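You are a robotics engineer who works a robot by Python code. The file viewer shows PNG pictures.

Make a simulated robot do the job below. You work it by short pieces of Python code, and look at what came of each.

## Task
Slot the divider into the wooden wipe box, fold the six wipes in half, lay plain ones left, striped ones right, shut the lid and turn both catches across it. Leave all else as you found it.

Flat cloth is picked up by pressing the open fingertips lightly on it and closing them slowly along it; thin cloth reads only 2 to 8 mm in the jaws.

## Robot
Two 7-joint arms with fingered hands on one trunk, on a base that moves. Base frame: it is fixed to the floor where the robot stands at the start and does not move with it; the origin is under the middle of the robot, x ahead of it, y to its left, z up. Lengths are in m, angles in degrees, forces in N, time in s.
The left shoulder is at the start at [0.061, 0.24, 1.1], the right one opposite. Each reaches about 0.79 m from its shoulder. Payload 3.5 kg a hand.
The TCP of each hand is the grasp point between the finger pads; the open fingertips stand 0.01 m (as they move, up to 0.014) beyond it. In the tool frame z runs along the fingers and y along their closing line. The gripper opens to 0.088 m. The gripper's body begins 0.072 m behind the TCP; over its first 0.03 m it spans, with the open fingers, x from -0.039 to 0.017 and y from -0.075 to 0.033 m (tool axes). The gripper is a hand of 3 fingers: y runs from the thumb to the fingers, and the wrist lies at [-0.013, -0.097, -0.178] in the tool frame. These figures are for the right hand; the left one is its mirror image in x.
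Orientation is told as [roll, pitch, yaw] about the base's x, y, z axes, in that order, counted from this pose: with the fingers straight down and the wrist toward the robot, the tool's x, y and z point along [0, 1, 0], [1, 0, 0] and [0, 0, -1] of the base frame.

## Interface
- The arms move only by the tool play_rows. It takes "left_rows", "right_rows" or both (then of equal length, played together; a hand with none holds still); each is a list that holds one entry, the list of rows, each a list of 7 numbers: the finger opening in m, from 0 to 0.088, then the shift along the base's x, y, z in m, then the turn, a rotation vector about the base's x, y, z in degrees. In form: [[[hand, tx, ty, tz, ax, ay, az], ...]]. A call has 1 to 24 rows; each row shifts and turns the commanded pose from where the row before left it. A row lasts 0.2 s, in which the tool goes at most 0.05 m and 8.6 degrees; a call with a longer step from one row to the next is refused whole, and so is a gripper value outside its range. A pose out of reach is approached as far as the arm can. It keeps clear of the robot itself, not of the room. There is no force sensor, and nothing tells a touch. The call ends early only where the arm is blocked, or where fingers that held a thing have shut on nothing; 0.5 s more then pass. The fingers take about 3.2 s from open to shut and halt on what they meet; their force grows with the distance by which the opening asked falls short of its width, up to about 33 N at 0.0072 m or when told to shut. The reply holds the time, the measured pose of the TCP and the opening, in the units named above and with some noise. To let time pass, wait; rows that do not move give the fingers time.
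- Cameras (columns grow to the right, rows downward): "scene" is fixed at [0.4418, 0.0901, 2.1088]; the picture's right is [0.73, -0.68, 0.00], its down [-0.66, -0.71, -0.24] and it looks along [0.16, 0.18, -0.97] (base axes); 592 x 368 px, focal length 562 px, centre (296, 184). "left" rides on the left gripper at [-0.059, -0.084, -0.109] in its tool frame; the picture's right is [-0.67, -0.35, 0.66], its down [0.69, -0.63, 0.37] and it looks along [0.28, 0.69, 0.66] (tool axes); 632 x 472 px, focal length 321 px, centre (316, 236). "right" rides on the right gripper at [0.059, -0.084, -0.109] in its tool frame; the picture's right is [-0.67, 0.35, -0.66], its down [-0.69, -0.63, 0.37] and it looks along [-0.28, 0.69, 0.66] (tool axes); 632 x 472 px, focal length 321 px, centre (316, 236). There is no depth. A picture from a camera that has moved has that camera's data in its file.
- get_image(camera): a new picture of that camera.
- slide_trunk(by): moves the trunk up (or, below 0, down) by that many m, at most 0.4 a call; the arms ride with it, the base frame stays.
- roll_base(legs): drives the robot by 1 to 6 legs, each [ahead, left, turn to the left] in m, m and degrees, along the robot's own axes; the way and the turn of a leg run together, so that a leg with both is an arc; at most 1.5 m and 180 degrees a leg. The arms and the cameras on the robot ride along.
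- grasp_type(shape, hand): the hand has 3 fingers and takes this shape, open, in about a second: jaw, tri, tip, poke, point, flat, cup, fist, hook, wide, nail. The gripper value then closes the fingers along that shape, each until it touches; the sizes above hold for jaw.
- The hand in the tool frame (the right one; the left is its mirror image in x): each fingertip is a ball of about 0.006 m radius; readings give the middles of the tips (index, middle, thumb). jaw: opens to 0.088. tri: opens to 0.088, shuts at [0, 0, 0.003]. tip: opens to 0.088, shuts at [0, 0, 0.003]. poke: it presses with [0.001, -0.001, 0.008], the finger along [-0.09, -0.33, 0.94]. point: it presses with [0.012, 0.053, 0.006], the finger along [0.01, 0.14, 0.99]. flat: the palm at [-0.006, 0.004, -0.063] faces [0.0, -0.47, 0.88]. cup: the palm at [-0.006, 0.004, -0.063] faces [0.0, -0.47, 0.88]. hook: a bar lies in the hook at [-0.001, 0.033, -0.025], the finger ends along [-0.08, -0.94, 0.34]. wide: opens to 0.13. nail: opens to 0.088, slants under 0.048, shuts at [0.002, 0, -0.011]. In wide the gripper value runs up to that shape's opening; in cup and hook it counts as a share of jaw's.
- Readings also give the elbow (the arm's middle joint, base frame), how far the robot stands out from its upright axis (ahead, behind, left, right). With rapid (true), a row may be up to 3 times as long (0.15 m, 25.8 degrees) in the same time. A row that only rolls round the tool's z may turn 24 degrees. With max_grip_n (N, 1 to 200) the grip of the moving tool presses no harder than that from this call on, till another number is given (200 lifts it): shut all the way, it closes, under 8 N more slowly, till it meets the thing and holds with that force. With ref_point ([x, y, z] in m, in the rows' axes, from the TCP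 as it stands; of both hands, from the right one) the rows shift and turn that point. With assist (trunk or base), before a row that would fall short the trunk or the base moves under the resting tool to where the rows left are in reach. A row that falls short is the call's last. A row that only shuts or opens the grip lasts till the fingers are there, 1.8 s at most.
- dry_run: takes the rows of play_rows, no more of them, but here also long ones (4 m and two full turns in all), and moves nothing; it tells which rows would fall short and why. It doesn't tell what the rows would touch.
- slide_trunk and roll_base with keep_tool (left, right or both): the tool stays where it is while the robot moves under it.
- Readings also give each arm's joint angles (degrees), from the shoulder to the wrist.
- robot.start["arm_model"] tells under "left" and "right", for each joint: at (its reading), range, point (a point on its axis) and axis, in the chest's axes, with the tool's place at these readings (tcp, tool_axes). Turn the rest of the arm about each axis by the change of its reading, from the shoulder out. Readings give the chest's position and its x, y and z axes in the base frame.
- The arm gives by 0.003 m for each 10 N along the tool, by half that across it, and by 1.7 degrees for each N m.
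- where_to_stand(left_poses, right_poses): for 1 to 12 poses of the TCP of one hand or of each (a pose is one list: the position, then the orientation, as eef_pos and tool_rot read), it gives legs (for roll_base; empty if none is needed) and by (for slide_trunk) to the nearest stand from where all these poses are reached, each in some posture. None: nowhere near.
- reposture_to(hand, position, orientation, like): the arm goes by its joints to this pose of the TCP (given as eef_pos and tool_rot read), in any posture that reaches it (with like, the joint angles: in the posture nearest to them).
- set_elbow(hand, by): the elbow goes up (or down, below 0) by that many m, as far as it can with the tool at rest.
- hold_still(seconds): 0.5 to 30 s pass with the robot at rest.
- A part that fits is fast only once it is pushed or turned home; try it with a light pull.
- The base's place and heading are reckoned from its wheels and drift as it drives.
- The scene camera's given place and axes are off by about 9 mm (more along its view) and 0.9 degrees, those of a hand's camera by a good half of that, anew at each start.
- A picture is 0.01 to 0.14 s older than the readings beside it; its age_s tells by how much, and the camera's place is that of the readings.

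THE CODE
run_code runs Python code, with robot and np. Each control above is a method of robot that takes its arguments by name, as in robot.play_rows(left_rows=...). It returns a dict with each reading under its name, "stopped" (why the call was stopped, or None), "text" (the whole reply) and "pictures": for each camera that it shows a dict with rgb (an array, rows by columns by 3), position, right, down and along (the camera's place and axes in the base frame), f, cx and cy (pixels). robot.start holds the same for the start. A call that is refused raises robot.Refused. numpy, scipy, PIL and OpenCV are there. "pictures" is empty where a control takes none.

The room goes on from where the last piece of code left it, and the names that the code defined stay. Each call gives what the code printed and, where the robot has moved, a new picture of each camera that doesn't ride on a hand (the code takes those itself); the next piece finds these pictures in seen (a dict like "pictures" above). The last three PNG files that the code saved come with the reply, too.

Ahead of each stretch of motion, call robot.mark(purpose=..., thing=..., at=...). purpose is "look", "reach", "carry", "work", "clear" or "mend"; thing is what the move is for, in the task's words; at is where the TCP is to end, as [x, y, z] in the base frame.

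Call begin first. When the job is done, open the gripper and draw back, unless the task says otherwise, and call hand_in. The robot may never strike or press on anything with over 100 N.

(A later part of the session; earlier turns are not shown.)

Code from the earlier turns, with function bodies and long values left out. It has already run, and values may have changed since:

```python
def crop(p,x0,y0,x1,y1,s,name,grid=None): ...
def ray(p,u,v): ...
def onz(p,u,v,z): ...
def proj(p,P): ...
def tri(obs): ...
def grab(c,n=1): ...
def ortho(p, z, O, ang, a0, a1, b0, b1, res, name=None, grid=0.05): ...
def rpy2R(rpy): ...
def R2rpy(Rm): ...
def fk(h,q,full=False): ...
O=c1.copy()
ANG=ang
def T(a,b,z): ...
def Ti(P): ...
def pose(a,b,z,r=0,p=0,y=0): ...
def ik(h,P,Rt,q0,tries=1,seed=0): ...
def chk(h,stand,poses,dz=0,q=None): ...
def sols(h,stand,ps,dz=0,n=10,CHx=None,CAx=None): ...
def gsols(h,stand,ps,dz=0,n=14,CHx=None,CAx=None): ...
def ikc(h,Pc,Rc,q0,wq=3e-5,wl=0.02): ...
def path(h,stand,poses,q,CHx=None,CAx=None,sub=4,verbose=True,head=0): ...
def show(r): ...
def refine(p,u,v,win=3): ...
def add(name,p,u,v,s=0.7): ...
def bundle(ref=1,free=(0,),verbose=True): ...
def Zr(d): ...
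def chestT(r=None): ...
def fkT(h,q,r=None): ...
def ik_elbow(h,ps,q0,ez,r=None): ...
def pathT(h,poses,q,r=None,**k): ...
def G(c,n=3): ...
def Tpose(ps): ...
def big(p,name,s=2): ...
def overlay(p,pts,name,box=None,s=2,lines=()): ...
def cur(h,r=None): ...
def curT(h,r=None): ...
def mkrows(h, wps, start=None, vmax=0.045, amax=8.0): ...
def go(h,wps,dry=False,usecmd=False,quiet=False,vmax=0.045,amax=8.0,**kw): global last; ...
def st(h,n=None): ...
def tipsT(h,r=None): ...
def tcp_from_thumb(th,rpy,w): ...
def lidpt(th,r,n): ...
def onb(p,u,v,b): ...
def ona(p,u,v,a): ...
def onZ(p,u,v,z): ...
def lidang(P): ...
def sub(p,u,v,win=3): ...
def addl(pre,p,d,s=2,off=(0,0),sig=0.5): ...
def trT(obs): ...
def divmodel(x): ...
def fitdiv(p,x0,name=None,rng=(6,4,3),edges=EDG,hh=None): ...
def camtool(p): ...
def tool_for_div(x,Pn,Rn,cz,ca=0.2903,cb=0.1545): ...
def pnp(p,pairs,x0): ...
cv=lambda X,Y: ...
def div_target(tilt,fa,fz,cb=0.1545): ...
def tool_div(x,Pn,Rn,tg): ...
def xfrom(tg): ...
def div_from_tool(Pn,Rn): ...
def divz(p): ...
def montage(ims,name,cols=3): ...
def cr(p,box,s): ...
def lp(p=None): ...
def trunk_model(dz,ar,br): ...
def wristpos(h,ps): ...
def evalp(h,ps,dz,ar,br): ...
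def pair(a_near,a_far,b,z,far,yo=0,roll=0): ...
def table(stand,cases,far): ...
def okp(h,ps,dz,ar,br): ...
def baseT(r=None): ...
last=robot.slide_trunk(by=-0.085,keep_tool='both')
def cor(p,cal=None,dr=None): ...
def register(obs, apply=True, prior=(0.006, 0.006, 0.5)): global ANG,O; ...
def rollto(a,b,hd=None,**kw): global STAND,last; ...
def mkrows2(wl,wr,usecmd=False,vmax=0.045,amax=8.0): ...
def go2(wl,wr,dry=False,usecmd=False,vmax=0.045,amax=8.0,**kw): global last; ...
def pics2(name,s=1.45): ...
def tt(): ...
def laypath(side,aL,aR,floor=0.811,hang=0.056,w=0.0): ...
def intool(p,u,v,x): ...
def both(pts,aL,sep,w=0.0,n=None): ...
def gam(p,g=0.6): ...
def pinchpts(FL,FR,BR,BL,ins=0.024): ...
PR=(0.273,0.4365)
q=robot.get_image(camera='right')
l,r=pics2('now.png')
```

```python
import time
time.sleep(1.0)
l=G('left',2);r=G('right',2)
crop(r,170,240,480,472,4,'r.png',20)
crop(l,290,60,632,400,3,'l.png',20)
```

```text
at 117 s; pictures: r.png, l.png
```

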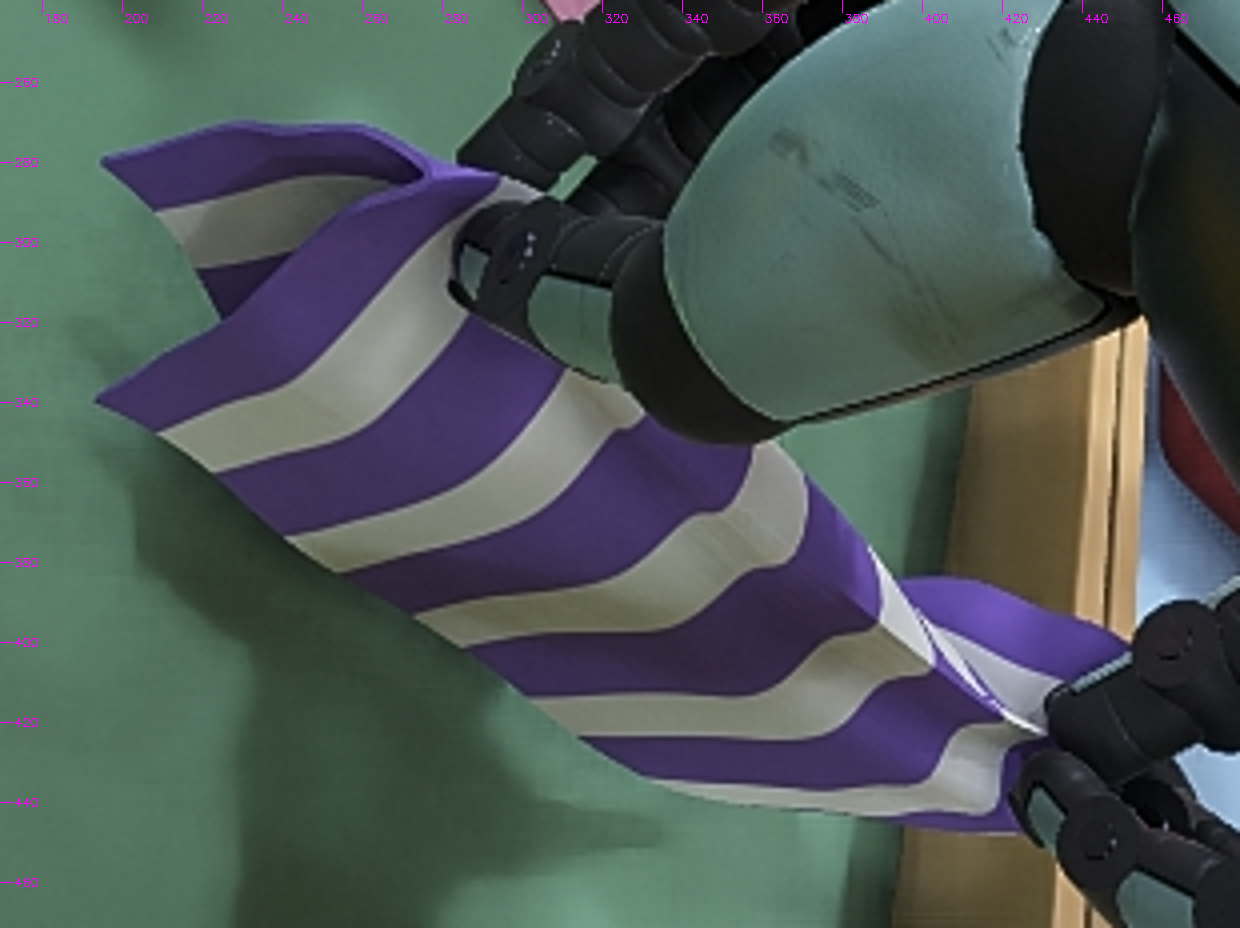

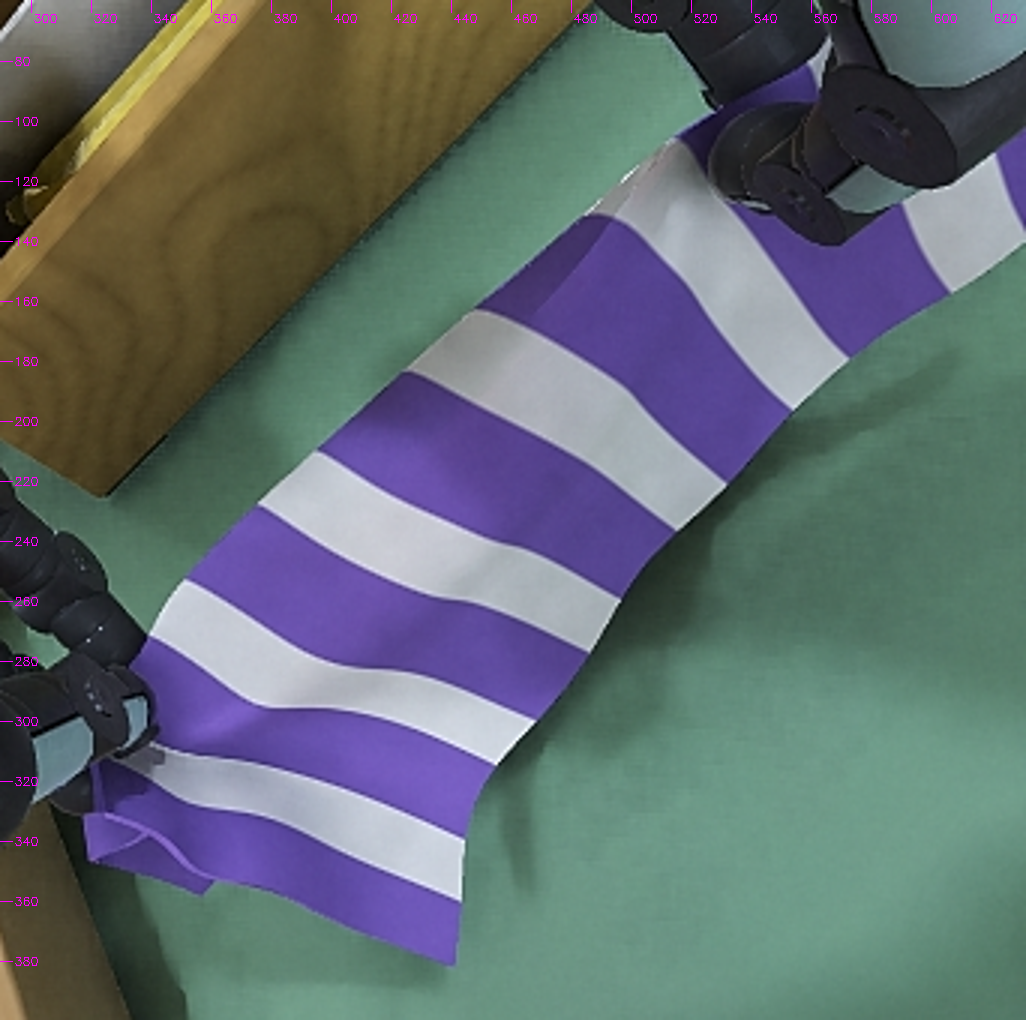

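```python
for nm,p,uv in [('nearR',r,(193,339.5)),('nearL',r,(194.5,280)),('farL',l,(441,381)),('farR',l,(358,358)),('midR',r,(273,392.5)),('midL',l,(496.5,259.5))]:
    print(nm,[np.round(onZ(p,*uv,z),3).tolist() for z in (.82,.83,.84)])
print(trT([(r,194.5+13.5,292),(l,632,137)]))
print(trT([(r,215+3.5,306.5),(l,606.5,157)]))
print(baseT())
path=[(0.40,0.965),(0.30,0.965),(0.22,0.95),(0.185,0.915),(0.145,0.89),(0.12,0.865),(0.10,0.845),(0.078,0.828)]
L_,R_=both(path,0.352,0.124)
go2(L_,R_,dry=True)
```

```text
nearR [[0.256, 0.411, 0.82], [0.254, 0.408, 0.83], [0.251, 0.404, 0.84]]
nearL [[0.235, 0.441, 0.82], [0.233, 0.435, 0.83], [0.232, 0.43, 0.84]]
farL [[0.387, 0.464, 0.82], [0.384, 0.467, 0.83], [0.381, 0.469, 0.84]]
farR [[0.427, 0.424, 0.82], [0.422, 0.429, 0.83], [0.416, 0.434, 0.84]]
midR [[0.32, 0.415, 0.82], [0.314, 0.411, 0.83], [0.308, 0.407, 0.84]]
midL [[0.321, 0.431, 0.82], [0.322, 0.435, 0.83], [0.322, 0.44, 0.84]]
(array([0.2432, 0.4326, 0.8349]), array([0.2, 0.4]))
(array([0.2542, 0.431 , 0.8321]), array([0.1, 0.1]))
[-0.246   0.2111  0.6585]
14 ['left hand would fall short: row 14 (row 14: the arm is stretched; short by 0.02 m and 0.0 degrees; the last pose is in reach with the trunk moved by -0.1 m; with assist the robot looks for a place from which the rows are in reach)']
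at 120 s; pictures: scene
```

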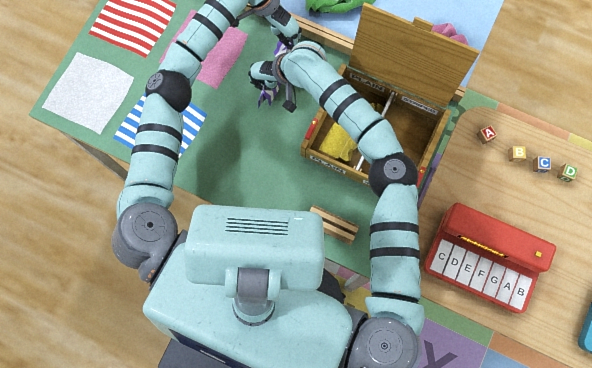

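```python
s=G('scene',3)
crop(s,120,180,470,368,3.5,'s.png',20)
print([ (k,robot.start[k]) for k in robot.start if 'stand' in k or 'out' in k or 'extent' in k])
print(last['text'])
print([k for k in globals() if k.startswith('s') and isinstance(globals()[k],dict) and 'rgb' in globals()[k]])
```

```text
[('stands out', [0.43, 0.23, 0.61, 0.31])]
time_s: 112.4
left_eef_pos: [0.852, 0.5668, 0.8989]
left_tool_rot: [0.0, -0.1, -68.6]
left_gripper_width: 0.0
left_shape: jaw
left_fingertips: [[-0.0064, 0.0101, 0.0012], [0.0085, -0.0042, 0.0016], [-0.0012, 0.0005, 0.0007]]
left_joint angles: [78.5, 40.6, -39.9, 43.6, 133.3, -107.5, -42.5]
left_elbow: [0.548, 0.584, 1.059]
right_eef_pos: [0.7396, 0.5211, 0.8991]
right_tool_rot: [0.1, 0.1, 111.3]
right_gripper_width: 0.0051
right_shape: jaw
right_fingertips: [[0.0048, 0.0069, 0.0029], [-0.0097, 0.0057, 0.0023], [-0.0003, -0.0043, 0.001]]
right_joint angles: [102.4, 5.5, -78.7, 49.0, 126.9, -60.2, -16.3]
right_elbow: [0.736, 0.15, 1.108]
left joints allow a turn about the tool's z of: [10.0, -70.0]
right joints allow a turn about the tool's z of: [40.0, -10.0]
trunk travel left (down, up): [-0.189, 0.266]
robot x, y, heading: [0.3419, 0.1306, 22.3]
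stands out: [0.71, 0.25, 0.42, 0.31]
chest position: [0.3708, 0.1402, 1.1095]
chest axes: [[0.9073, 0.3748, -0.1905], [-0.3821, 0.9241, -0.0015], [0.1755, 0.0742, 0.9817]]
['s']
at 124 s; pictures: s.png
```

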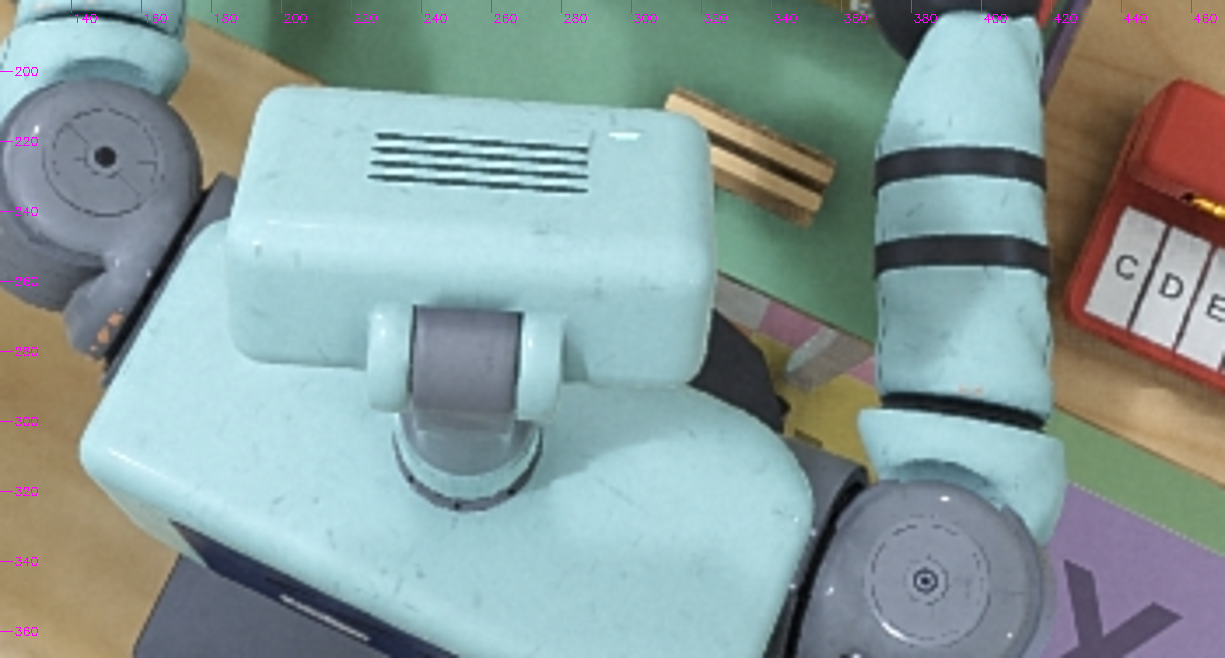

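```python
for uv in [(345,296),(338,282),(325,269),(158,367),(171,338)]:
    print(uv,[np.round(onZ(s,*uv,z),3).tolist() for z in (0.05,.15,.3,.5)])
for uv in [(343,287),(349,291),(368,281),(360,274)]:
    print('leg',uv,[np.round(onZ(s,*uv,z),3).tolist() for z in (0.0,.2,.4)])
```

```text
(345, 296) [[-0.033, 0.02, 0.05], [-0.04, 0.025, 0.15], [-0.05, 0.034, 0.3], [-0.063, 0.045, 0.5]]
(338, 282) [[0.001, 0.063, 0.05], [-0.007, 0.066, 0.15], [-0.019, 0.072, 0.3], [-0.036, 0.078, 0.5]]
(325, 269) [[0.024, 0.125, 0.05], [0.015, 0.125, 0.15], [0.001, 0.126, 0.3], [-0.018, 0.127, 0.5]]
(158, 367) [[-0.534, 0.515, 0.05], [-0.516, 0.496, 0.15], [-0.49, 0.468, 0.3], [-0.454, 0.431, 0.5]]
(171, 338) [[-0.428, 0.519, 0.05], [-0.416, 0.501, 0.15], [-0.397, 0.473, 0.3], [-0.371, 0.435, 0.5]]
leg (343, 287) [[-0.003, 0.037, 0.0], [-0.019, 0.046, 0.2], [-0.035, 0.055, 0.4]]
leg (349, 291) [[-0.007, 0.011, 0.0], [-0.023, 0.023, 0.2], [-0.038, 0.034, 0.4]]
leg (368, 281) [[0.056, -0.038, 0.0], [0.035, -0.022, 0.2], [0.013, -0.005, 0.4]]
leg (360, 274) [[0.067, -0.001, 0.0], [0.045, 0.012, 0.2], [0.022, 0.025, 0.4]]
at 124 s; pictures: none, as the robot has not moved
```

```python
def both2(pts,sep,w=0.0):
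    # pts: (aL,b,z,n,rollL,leanL,leanR[,rollR]); lean>0: wrist toward +b
    L_=[];R_=[]
    for p in pts:
        aL,b,z,n,rl,ll,lr=p[:7];rr=p[7] if len(p)>7 else 0
        L_.append((aL,b,z,rl,-ll,-90.4,w,n));R_.append((aL-sep,b,z,-rr,lr,89.6,w,n))
    return L_,R_
pathR=[(0.385,0.42,0.935,1,0,0,0),(0.37,0.385,0.968,2,1,0,0),(0.35,0.32,0.975,2,3,0,0),(0.346,0.25,0.968,2,5,0,0),(0.346,0.215,0.94,2,6,0,0),(0.346,0.195,0.912,2,7,0,0),
(0.346,0.16,0.893,2,8,0,0),(0.346,0.135,0.881,2,9,0,0),(0.346,0.118,0.858,2,10,0,1),(0.346,0.102,0.842,2,10,0,3),(0.346,0.082,0.835,2,10,0,4)]
L_,R_=both2(pathR,0.124)
go2(L_,R_,dry=True)
print(rpy2R(L_[-1][3:6]).round(2),rpy2R(R_[-1][3:6]).round(2))
```

```text
21 ['every row is in reach']
[[ 0.98 -0.01  0.17]
 [-0.01 -1.   -0.  ]
 [ 0.17  0.   -0.98]] [[-1.    0.01 -0.  ]
 [ 0.01  1.   -0.07]
 [-0.   -0.07 -1.  ]]
at 128 s; pictures: scene
```

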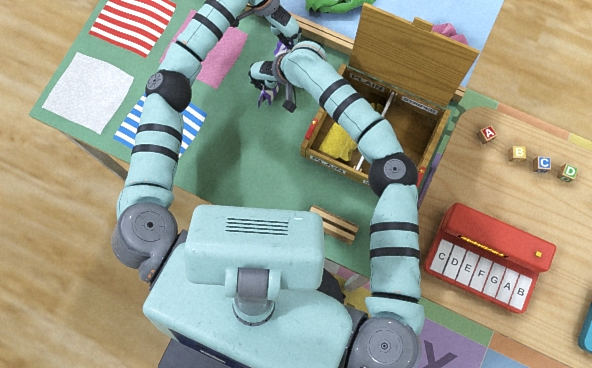

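```python
pathR=[(0.385,0.42,0.935,1,0,0,0),(0.37,0.385,0.968,2,1,0,0),(0.355,0.32,0.975,2,3,0,0),(0.350,0.25,0.968,2,5,0,0),(0.350,0.215,0.94,2,6,0,0),(0.350,0.195,0.912,2,7,0,0),
(0.350,0.16,0.893,2,8,0,0),(0.350,0.135,0.881,2,10,0,0),(0.350,0.118,0.858,2,11,0,1),(0.350,0.102,0.842,2,12,0,3),(0.350,0.082,0.835,2,12,0,4)]
L_,R_=both2(pathR,0.124)
ok=go2(L_,R_,dry=True)
if ok:
    robot.mark(purpose='carry',thing='purple striped wipe',at=list(T(0.35,0.082,0.835)))
    go2(L_[:8],R_[:8])
    l,r=pics2('now.png')
```

```text
21 ['every row is in reach']
left rows 15 t 135.5 stop None pose [  0.3504   0.1344   0.8804  10.1     -0.1    -90.3415] w 0.0 q [81.1, 17.0, -48.4, 60.3, 100.8, -77.1, -24.3] elbow [0.127 0.435 1.027] chest z 1.1099
right rows 15 t 135.5 stop None pose [ 0.2266  0.1352  0.8799 -0.2    -0.3    89.6585] w 0.0051 q [86.8, 60.7, -79.8, 106.4, 122.3, -52.7, -20.7] elbow [ 0.09  -0.204  1.12 ] chest z 1.1099
at 136 s; pictures: scene, now.png
```

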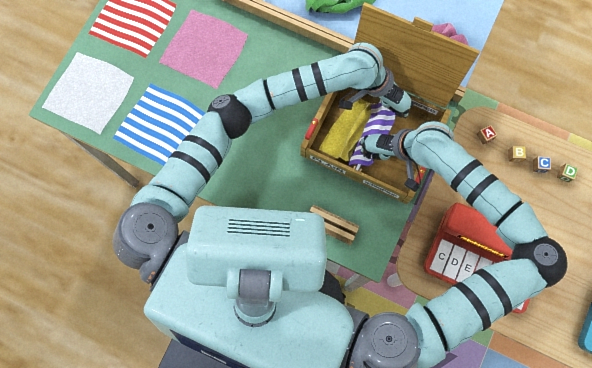

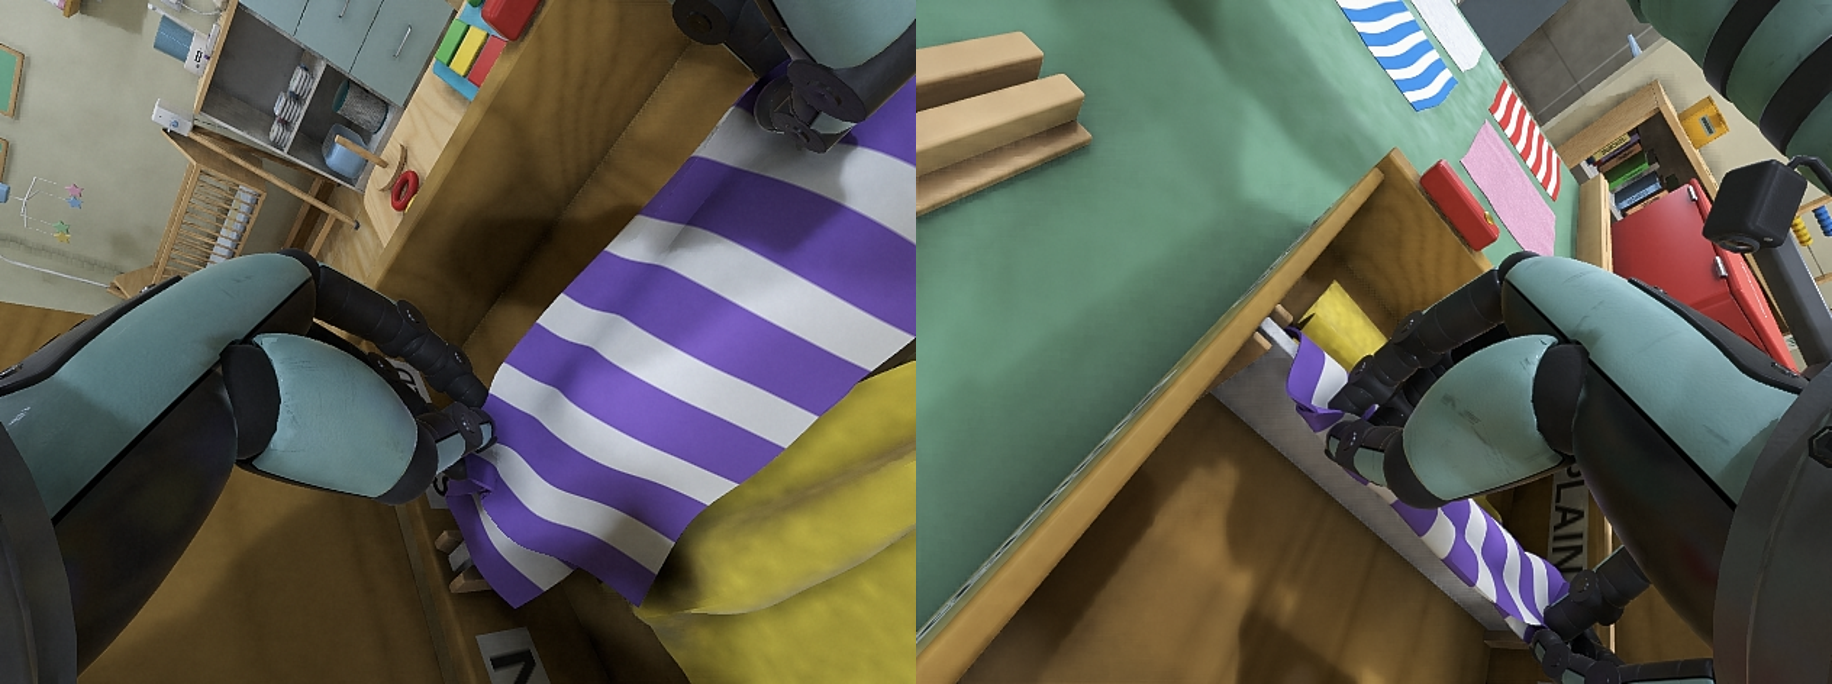

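```python
go2(L_[8:],R_[8:],usecmd=True)
l,r=pics2('now.png')
```

```text
left rows 6 t 137.2 stop None pose [  0.3503   0.0818   0.8345  12.1      0.2    -90.4415] w 0.0 q [81.6, 6.4, -49.9, 47.3, 93.9, -68.5, -31.5] elbow [0.116 0.38  1.017] chest z 1.1099
right rows 6 t 137.2 stop None pose [ 0.226   0.0816  0.834  -0.1     3.6    89.6585] w 0.0051 q [80.8, 64.4, -80.8, 105.5, 120.5, -53.7, -26.8] elbow [ 0.071 -0.225  1.103] chest z 1.1099
at 137 s; pictures: scene, now.png
```

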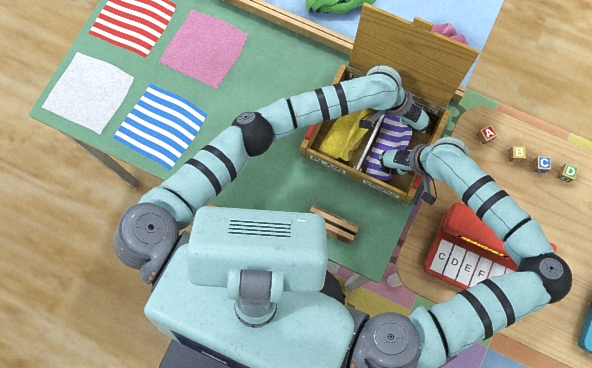

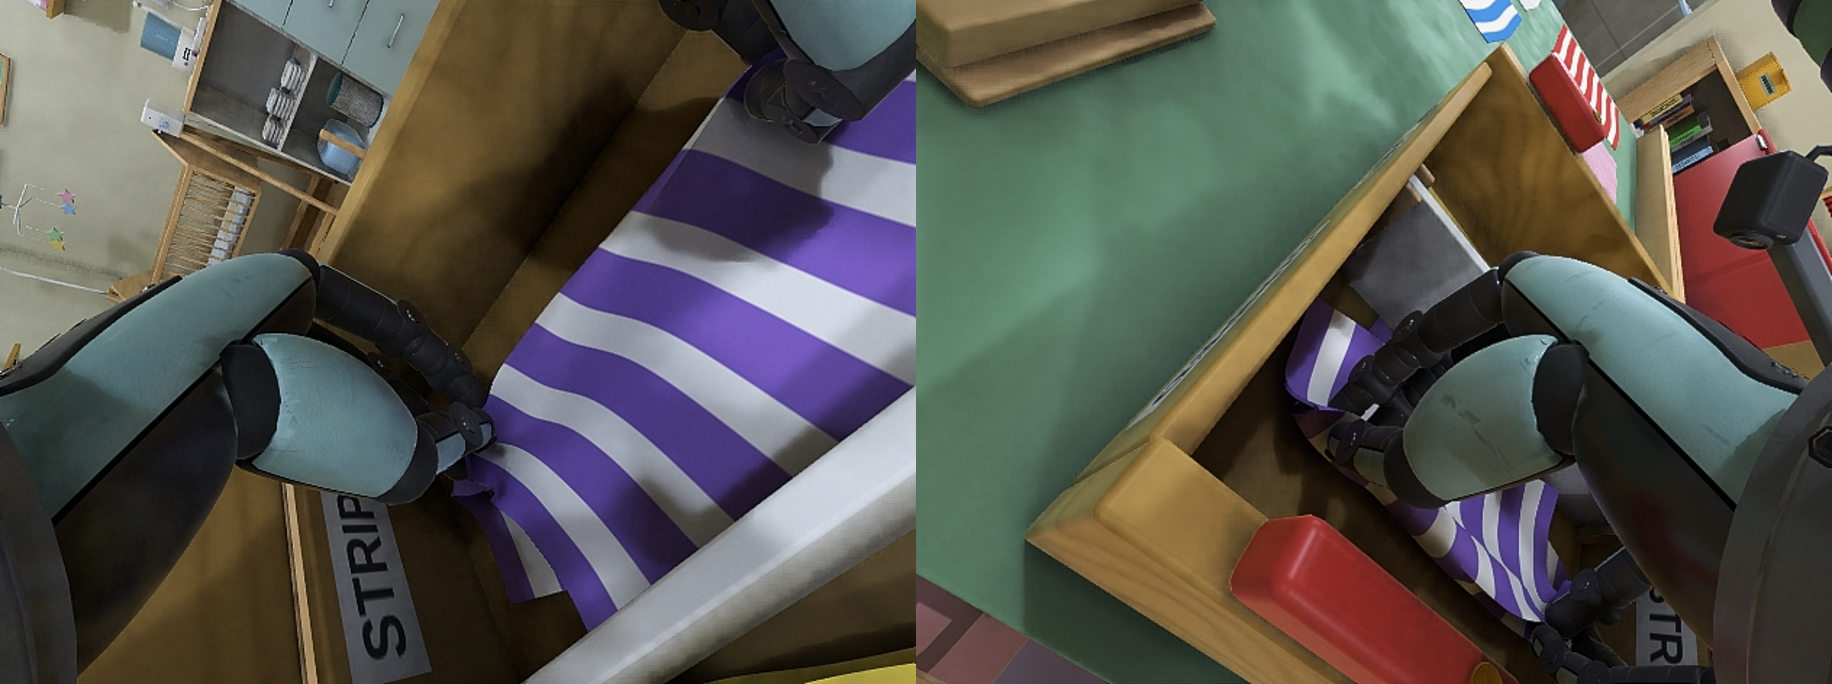

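```python
s=G('scene',4);ortho(cor(s),0.815,O,ANG,0.15,0.43,0.0,0.31,0.0004,'s.png')
crop(r,230,170,480,450,4,'r.png',20)
for nm,p,uv in [('farBottomCorner',l,(352,416)),('farTop(hidden)',l,(403,435)),('nearTop',r,(277,206)),('nearTop2',r,(312,232))]:
    print(nm,[np.round(onZ(p,*uv,z),3).tolist() for z in (.813,.818,.825)])
```

```text
farBottomCorner [[0.384, 0.121, 0.813], [0.379, 0.123, 0.818], [0.372, 0.126, 0.825]]
farTop(hidden) [[0.362, 0.139, 0.813], [0.358, 0.141, 0.818], [0.353, 0.142, 0.825]]
nearTop [[0.195, 0.131, 0.813], [0.194, 0.127, 0.818], [0.192, 0.12, 0.825]]
nearTop2 [[0.222, 0.137, 0.813], [0.22, 0.132, 0.818], [0.217, 0.125, 0.825]]
at 137 s; pictures: s.png, r.png
```

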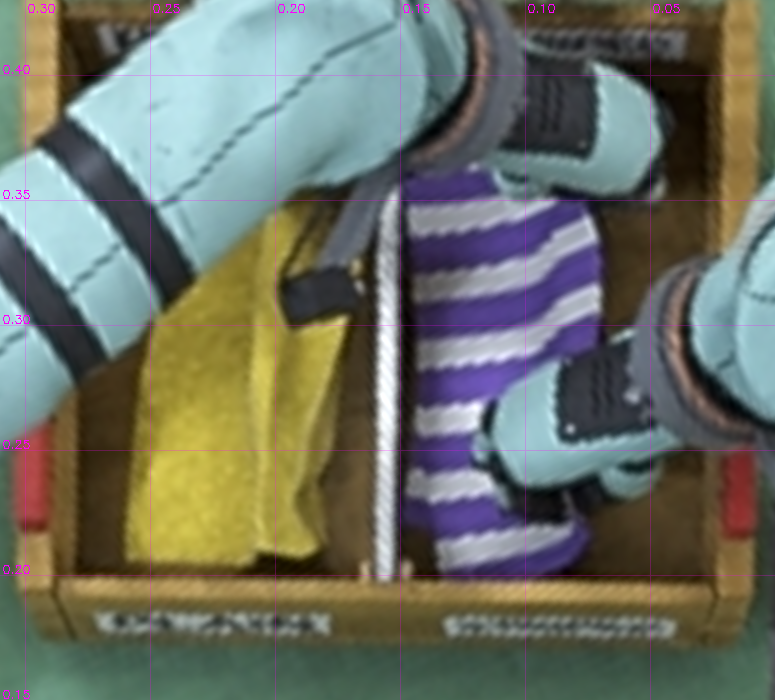

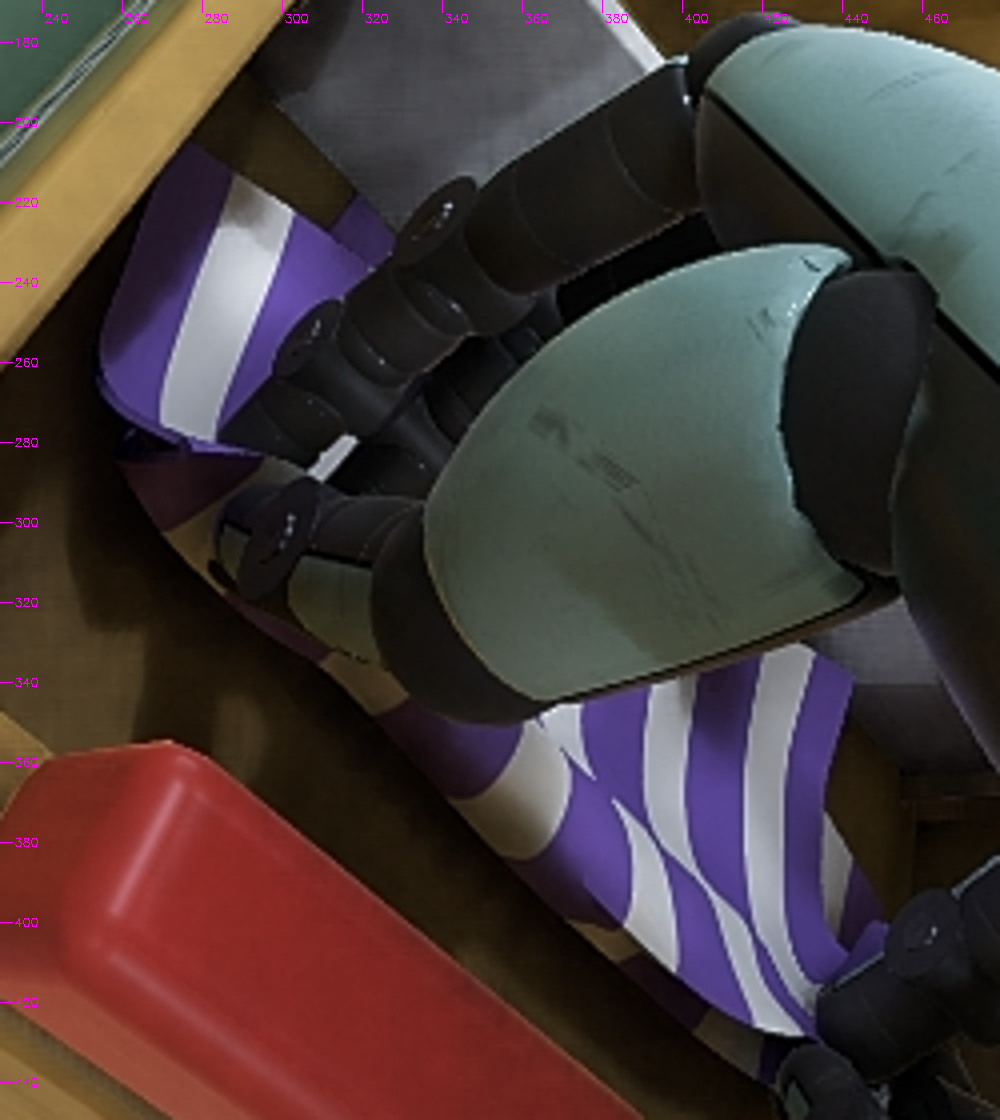

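```python
wl=[(0.350,0.077,0.833,13,0,-90.4,0,2)];wr=[(0.226,0.071,0.835,0,10,89.6,0,2)]
wl2=[(0.350,0.077,0.833,13,0,-90.4,0.018,3),(0.350,0.079,0.86,12,0,-90.4,0.018,2),(0.348,0.10,0.905,9,0,-90.4,0.018,2)]
wr2=[(0.226,0.071,0.835,0,10,89.6,0.018,3),(0.226,0.072,0.86,0,8,89.6,0.018,2),(0.226,0.08,0.905,0,3,86,0.018,2)]
if go2(wl+wl2,wr+wr2,dry=True):
    go2(wl,wr,usecmd=True)
    robot.mark(purpose='clear',thing='purple striped wipe',at=list(T(0.348,0.10,0.905)))
    go2(wl2,wr2,usecmd=True)
    l,r=pics2('now.png')
```

```text
9 ['every row is in reach']
left rows 2 t 138.0 stop None pose [  0.3505   0.0767   0.8329  13.1      0.2    -90.4415] w 0.0 q [81.7, 5.7, -50.4, 47.1, 92.6, -67.2, -31.7] elbow [0.115 0.377 1.016] chest z 1.1099
right rows 2 t 138.0 stop None pose [ 0.2261  0.0711  0.8344 -0.1     9.9    89.6585] w 0.0051 q [84.5, 63.7, -83.8, 105.8, 118.0, -58.2, -20.7] elbow [ 0.079 -0.219  1.115] chest z 1.1099
left rows 7 t 140.6 stop None pose [  0.3487   0.0994   0.9051   9.4      0.2    -90.4415] w 0.0192 q [86.8, 12.4, -49.2, 53.9, 102.6, -78.0, -22.8] elbow [0.13  0.402 1.051] chest z 1.1098
right rows 7 t 140.6 stop None pose [ 0.2263  0.08    0.904  -0.1     2.6    85.9585] w 0.0186 q [88.6, 70.0, -79.8, 110.0, 126.4, -56.7, -20.0] elbow [ 0.061 -0.235  1.145] chest z 1.1098
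at 141 s; pictures: scene, now.png
```

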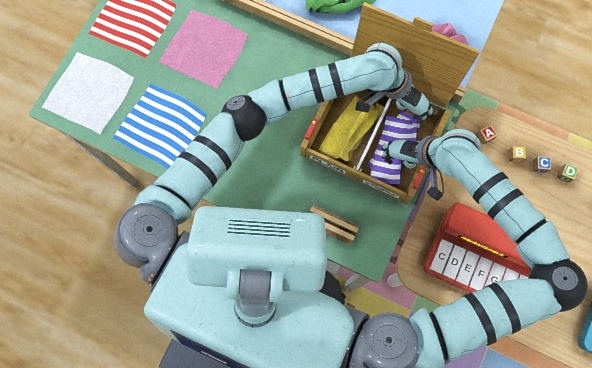

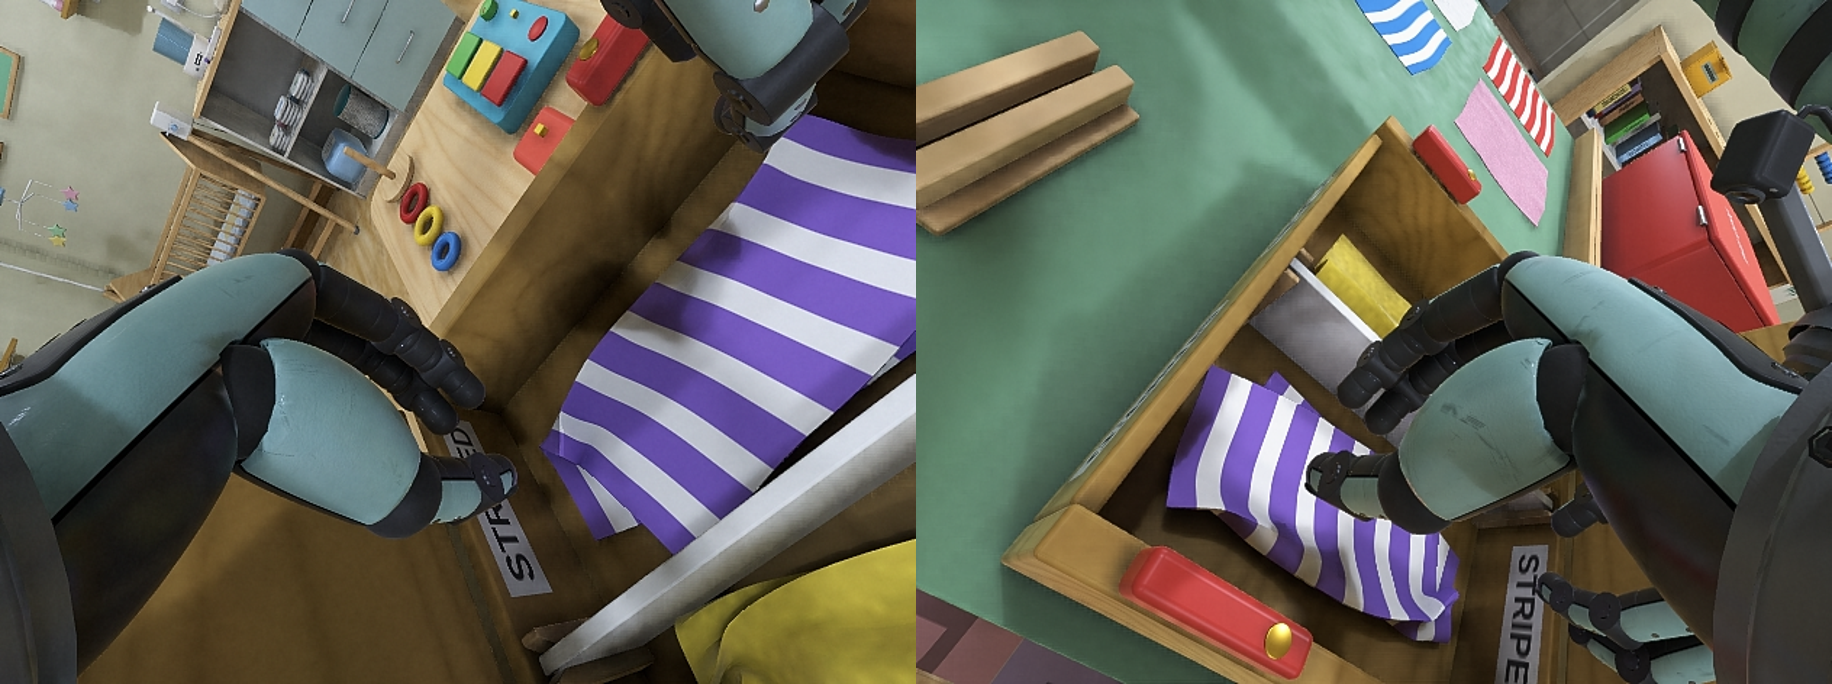

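```python
s=G('scene',4)
a=ortho(cor(s),0.815,O,ANG,0.17,0.42,0.0,0.31,0.0005)
b=ortho(cor(l),0.814,O,ANG,0.17,0.42,0.0,0.31,0.0005)
c=ortho(cor(r),0.814,O,ANG,0.17,0.42,0.0,0.31,0.0005)
montage([a,b,c],'s.png',3)
crop(l,350,230,500,400,6,'l.png',20)
crop(r,160,240,390,460,4.5,'r.png',20)
```

```text
at 141 s; pictures: s.png, l.png, r.png
```

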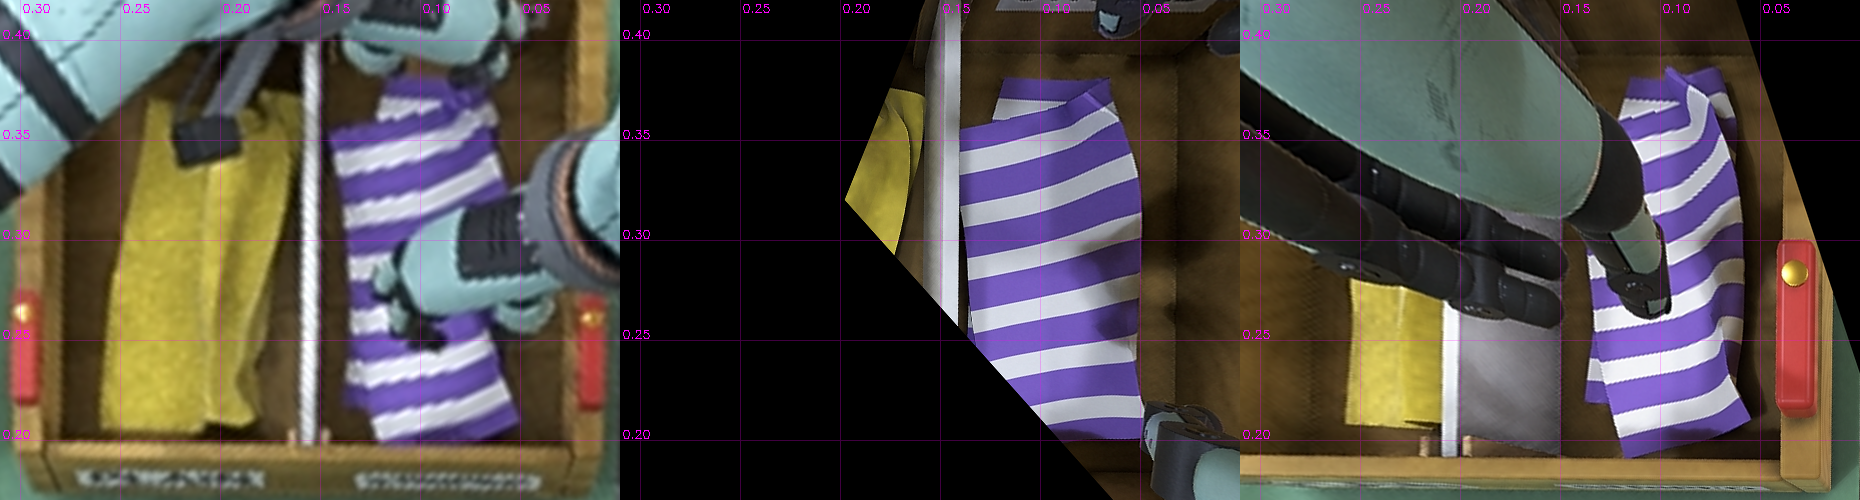

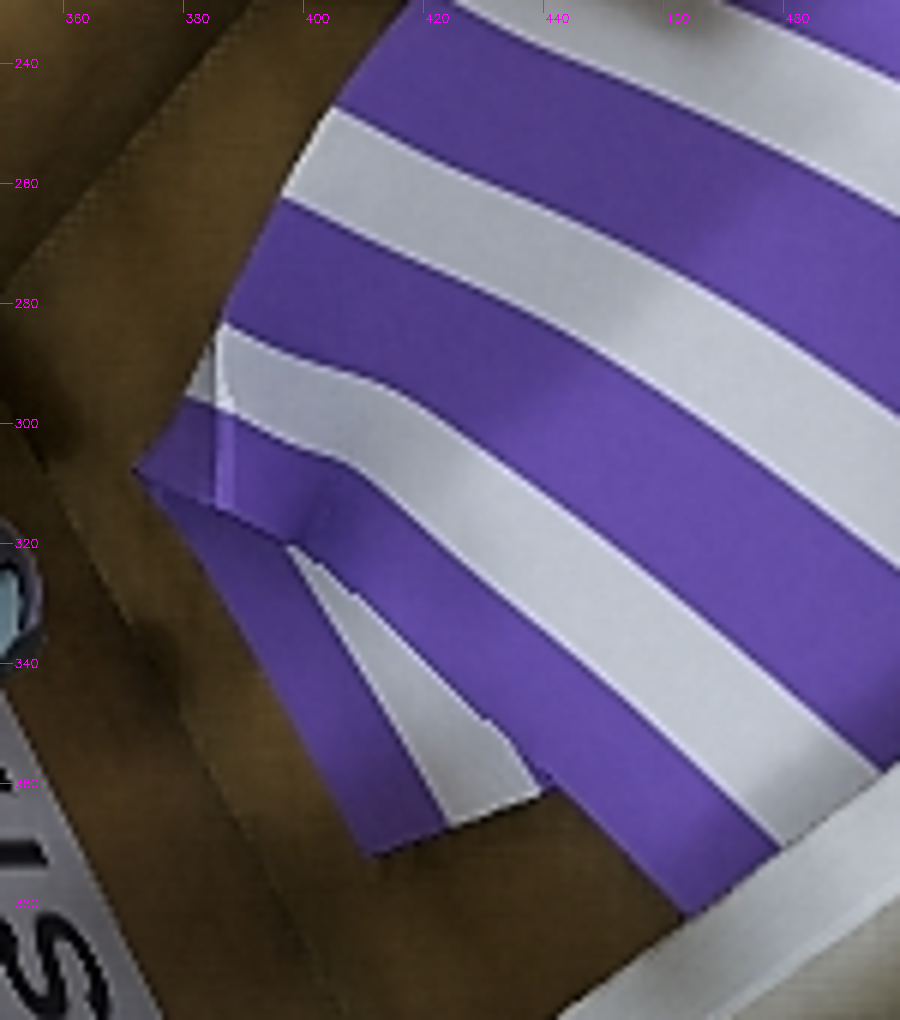

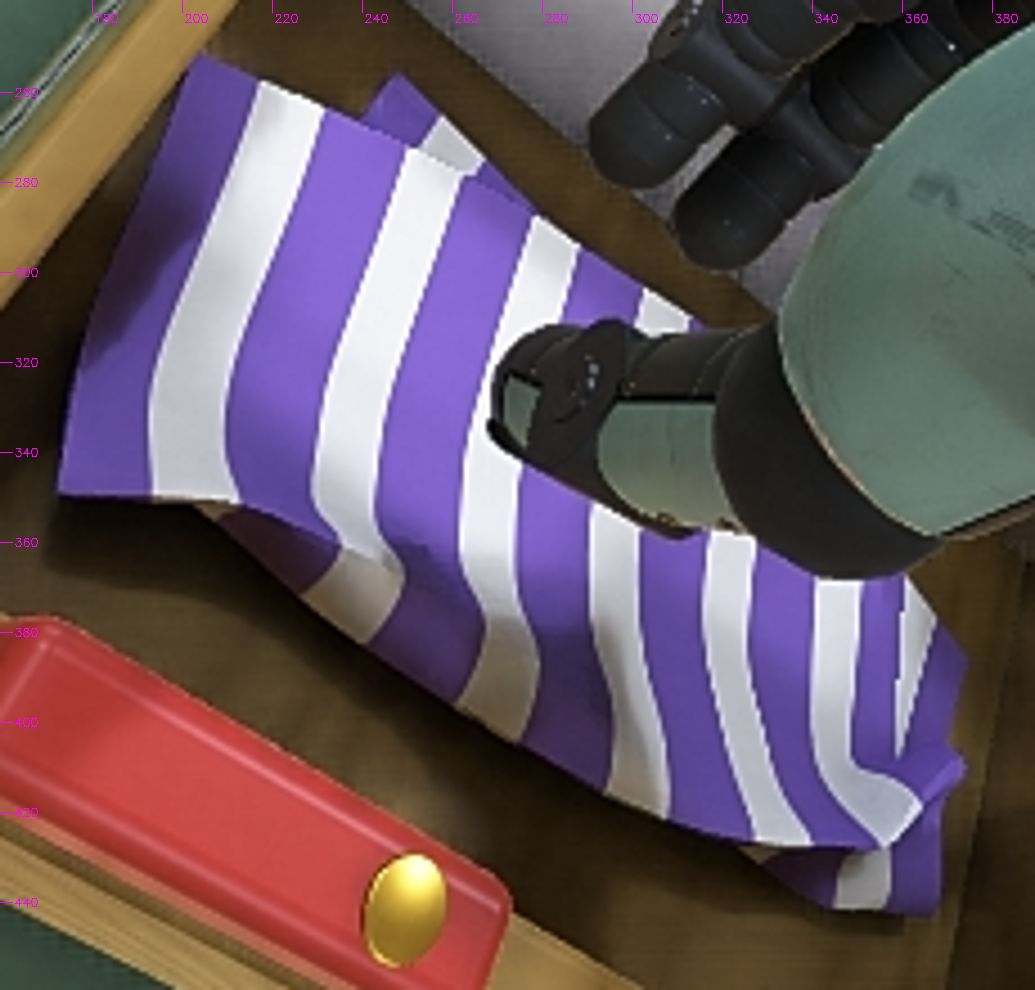

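```python
wl=[(0.35,0.15,0.935,5,0,-90.4,0.02,2),(0.352,0.225,0.945,0,0,-90.4,0.02,5)]
wr=[(0.235,0.085,0.912,0,1,72,0.02,2),(0.285,0.098,0.905,0,0,32,0.02,5)]
if go2(wl,wr,dry=True):
    robot.mark(purpose='mend',thing='purple striped wipe',at=list(T(0.30,0.10,0.82)))
    go2(wl,wr)
    last=robot.grasp_type(shape='point',hand='right');print(last['text'])
    l,r=pics2('now.png');tt()
```

```text
8 ['every row is in reach']
left rows 8 t 142.8 stop None pose [  0.3513   0.2254   0.9453   0.1     -0.1    -90.3415] w 0.0205 q [83.9, 27.9, -43.3, 60.7, 121.6, -96.2, -18.9] elbow [0.132 0.486 1.062] chest z 1.1104
right rows 8 t 142.8 stop None pose [ 0.2841  0.0989  0.9051  0.      0.4    32.0585] w 0.0203 q [97.3, 65.2, -89.6, 114.3, 78.1, -54.7, 67.3] elbow [ 0.081 -0.209  1.167] chest z 1.1104
time_s: 144.4
left_eef_pos: [0.892, 0.3642, 0.9452]
left_tool_rot: [0.1, 0.0, -68.7]
left_gripper_width: 0.0205
left_shape: jaw
left_fingertips: [[-0.0047, 0.0161, 0.0032], [0.0089, 0.0151, 0.0033], [0.0, -0.0175, 0.0029]]
left_joint angles: [83.9, 27.9, -43.4, 60.7, 121.5, -96.2, -18.9]
left_elbow: [0.592, 0.525, 1.062]
right_eef_pos: [0.8759, 0.2217, 0.905]
right_tool_rot: [0.0, 0.4, 53.8]
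right_gripper_width: 0.0
right_shape: point
right_fingertips: [[0.0122, 0.0546, -0.001], [-0.0078, -0.0068, -0.0431], [0.0155, 0.0267, -0.0214]]
right_joint angles: [97.2, 65.2, -89.6, 114.3, 78.1, -54.6, 67.2]
right_elbow: [0.801, -0.139, 1.167]
trunk travel left (down, up): [-0.189, 0.266]
robot x, y, heading: [0.3419, 0.1306, 22.3]
stands out: [0.67, 0.25, 0.35, 0.49]
chest position: [0.371, 0.1379, 1.1104]
chest axes: [[0.9074, 0.3753, -0.1892], [-0.3821, 0.9241, 0.0005], [0.175, 0.0718, 0.9819]]
  tips left [[0.3467, 0.2093, 0.942], [0.3603, 0.2102, 0.9419], [0.3516, 0.2428, 0.9423]]
  tips right [[0.3237, 0.1382, 0.9056], [0.2826, 0.0887, 0.9481], [0.2984, 0.1262, 0.9262]]
at 144 s; pictures: scene, now.png
```

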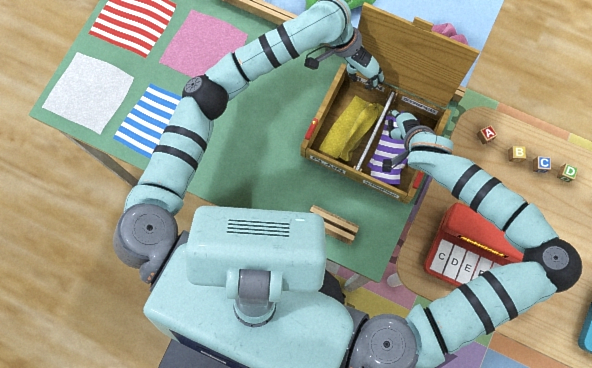

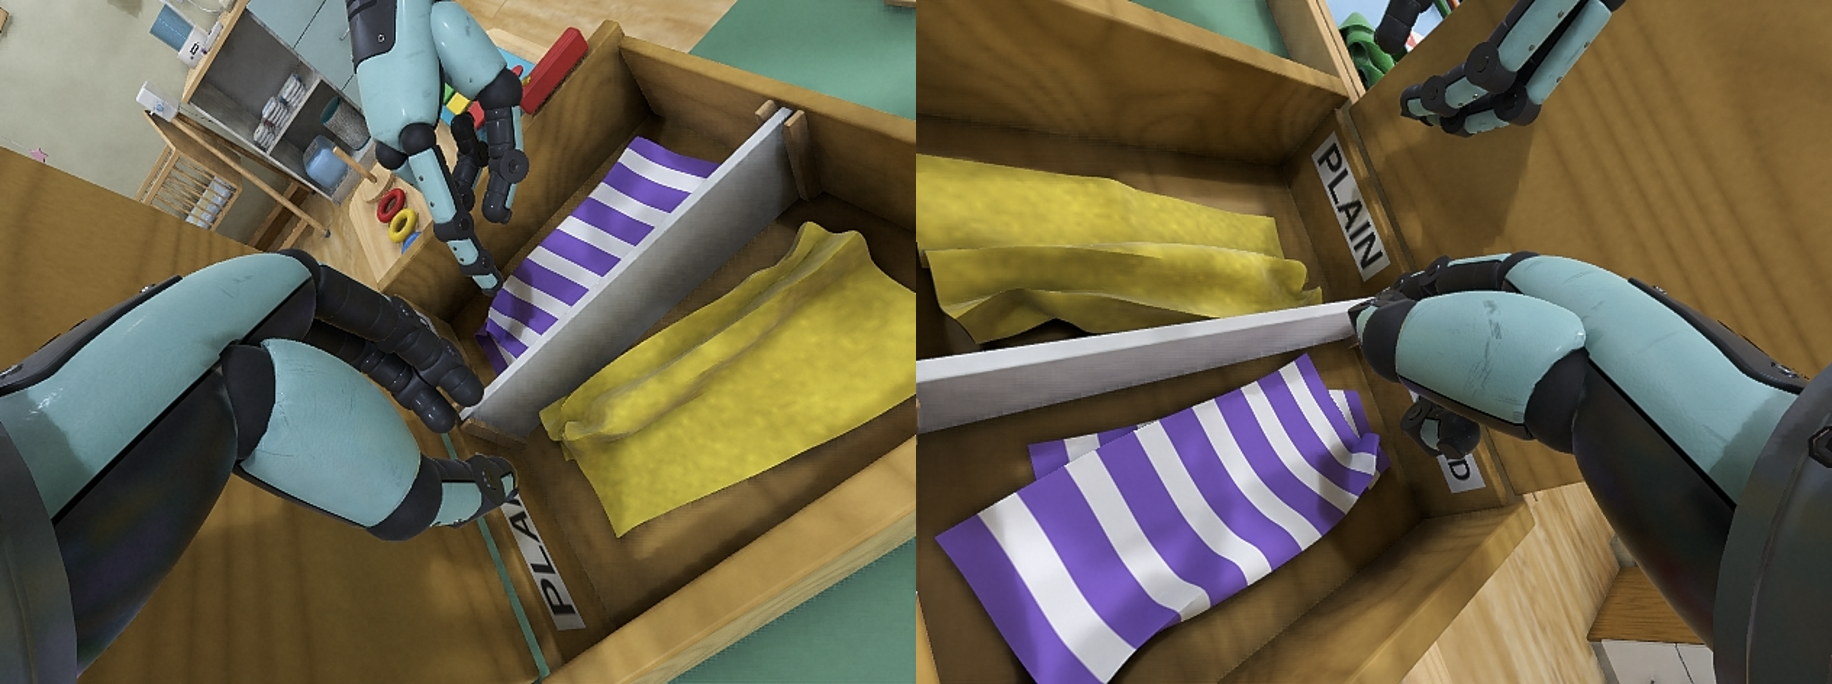

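```python
yl_,yr_=l,r
crop(r,200,220,350,370,6,'r.png',20)
for nm,uv in [('topFar',(270,243.3)),('botFar',(306,268.5)),('topNear',(13,371)),('botNear',(78,307))]:
    print(nm,[np.round(onZ(r,*uv,z),4).tolist() for z in (.8125,.815)])
a=ortho(cor(l),0.813,O,ANG,0.17,0.42,0.14,0.30,0.0003)
b=ortho(cor(r),0.813,O,ANG,0.17,0.42,0.02,0.18,0.0003)
montage([a,b],'s.png',2)
```

```text
topFar [[0.3572, 0.1468, 0.8125], [0.3551, 0.1463, 0.815]]
botFar [[0.3854, 0.1163, 0.8125], [0.3829, 0.1162, 0.815]]
topNear [[0.1901, 0.1186, 0.8125], [0.19, 0.1185, 0.815]]
botNear [[0.2194, 0.1387, 0.8125], [0.219, 0.1383, 0.815]]
at 144 s; pictures: r.png, s.png
```

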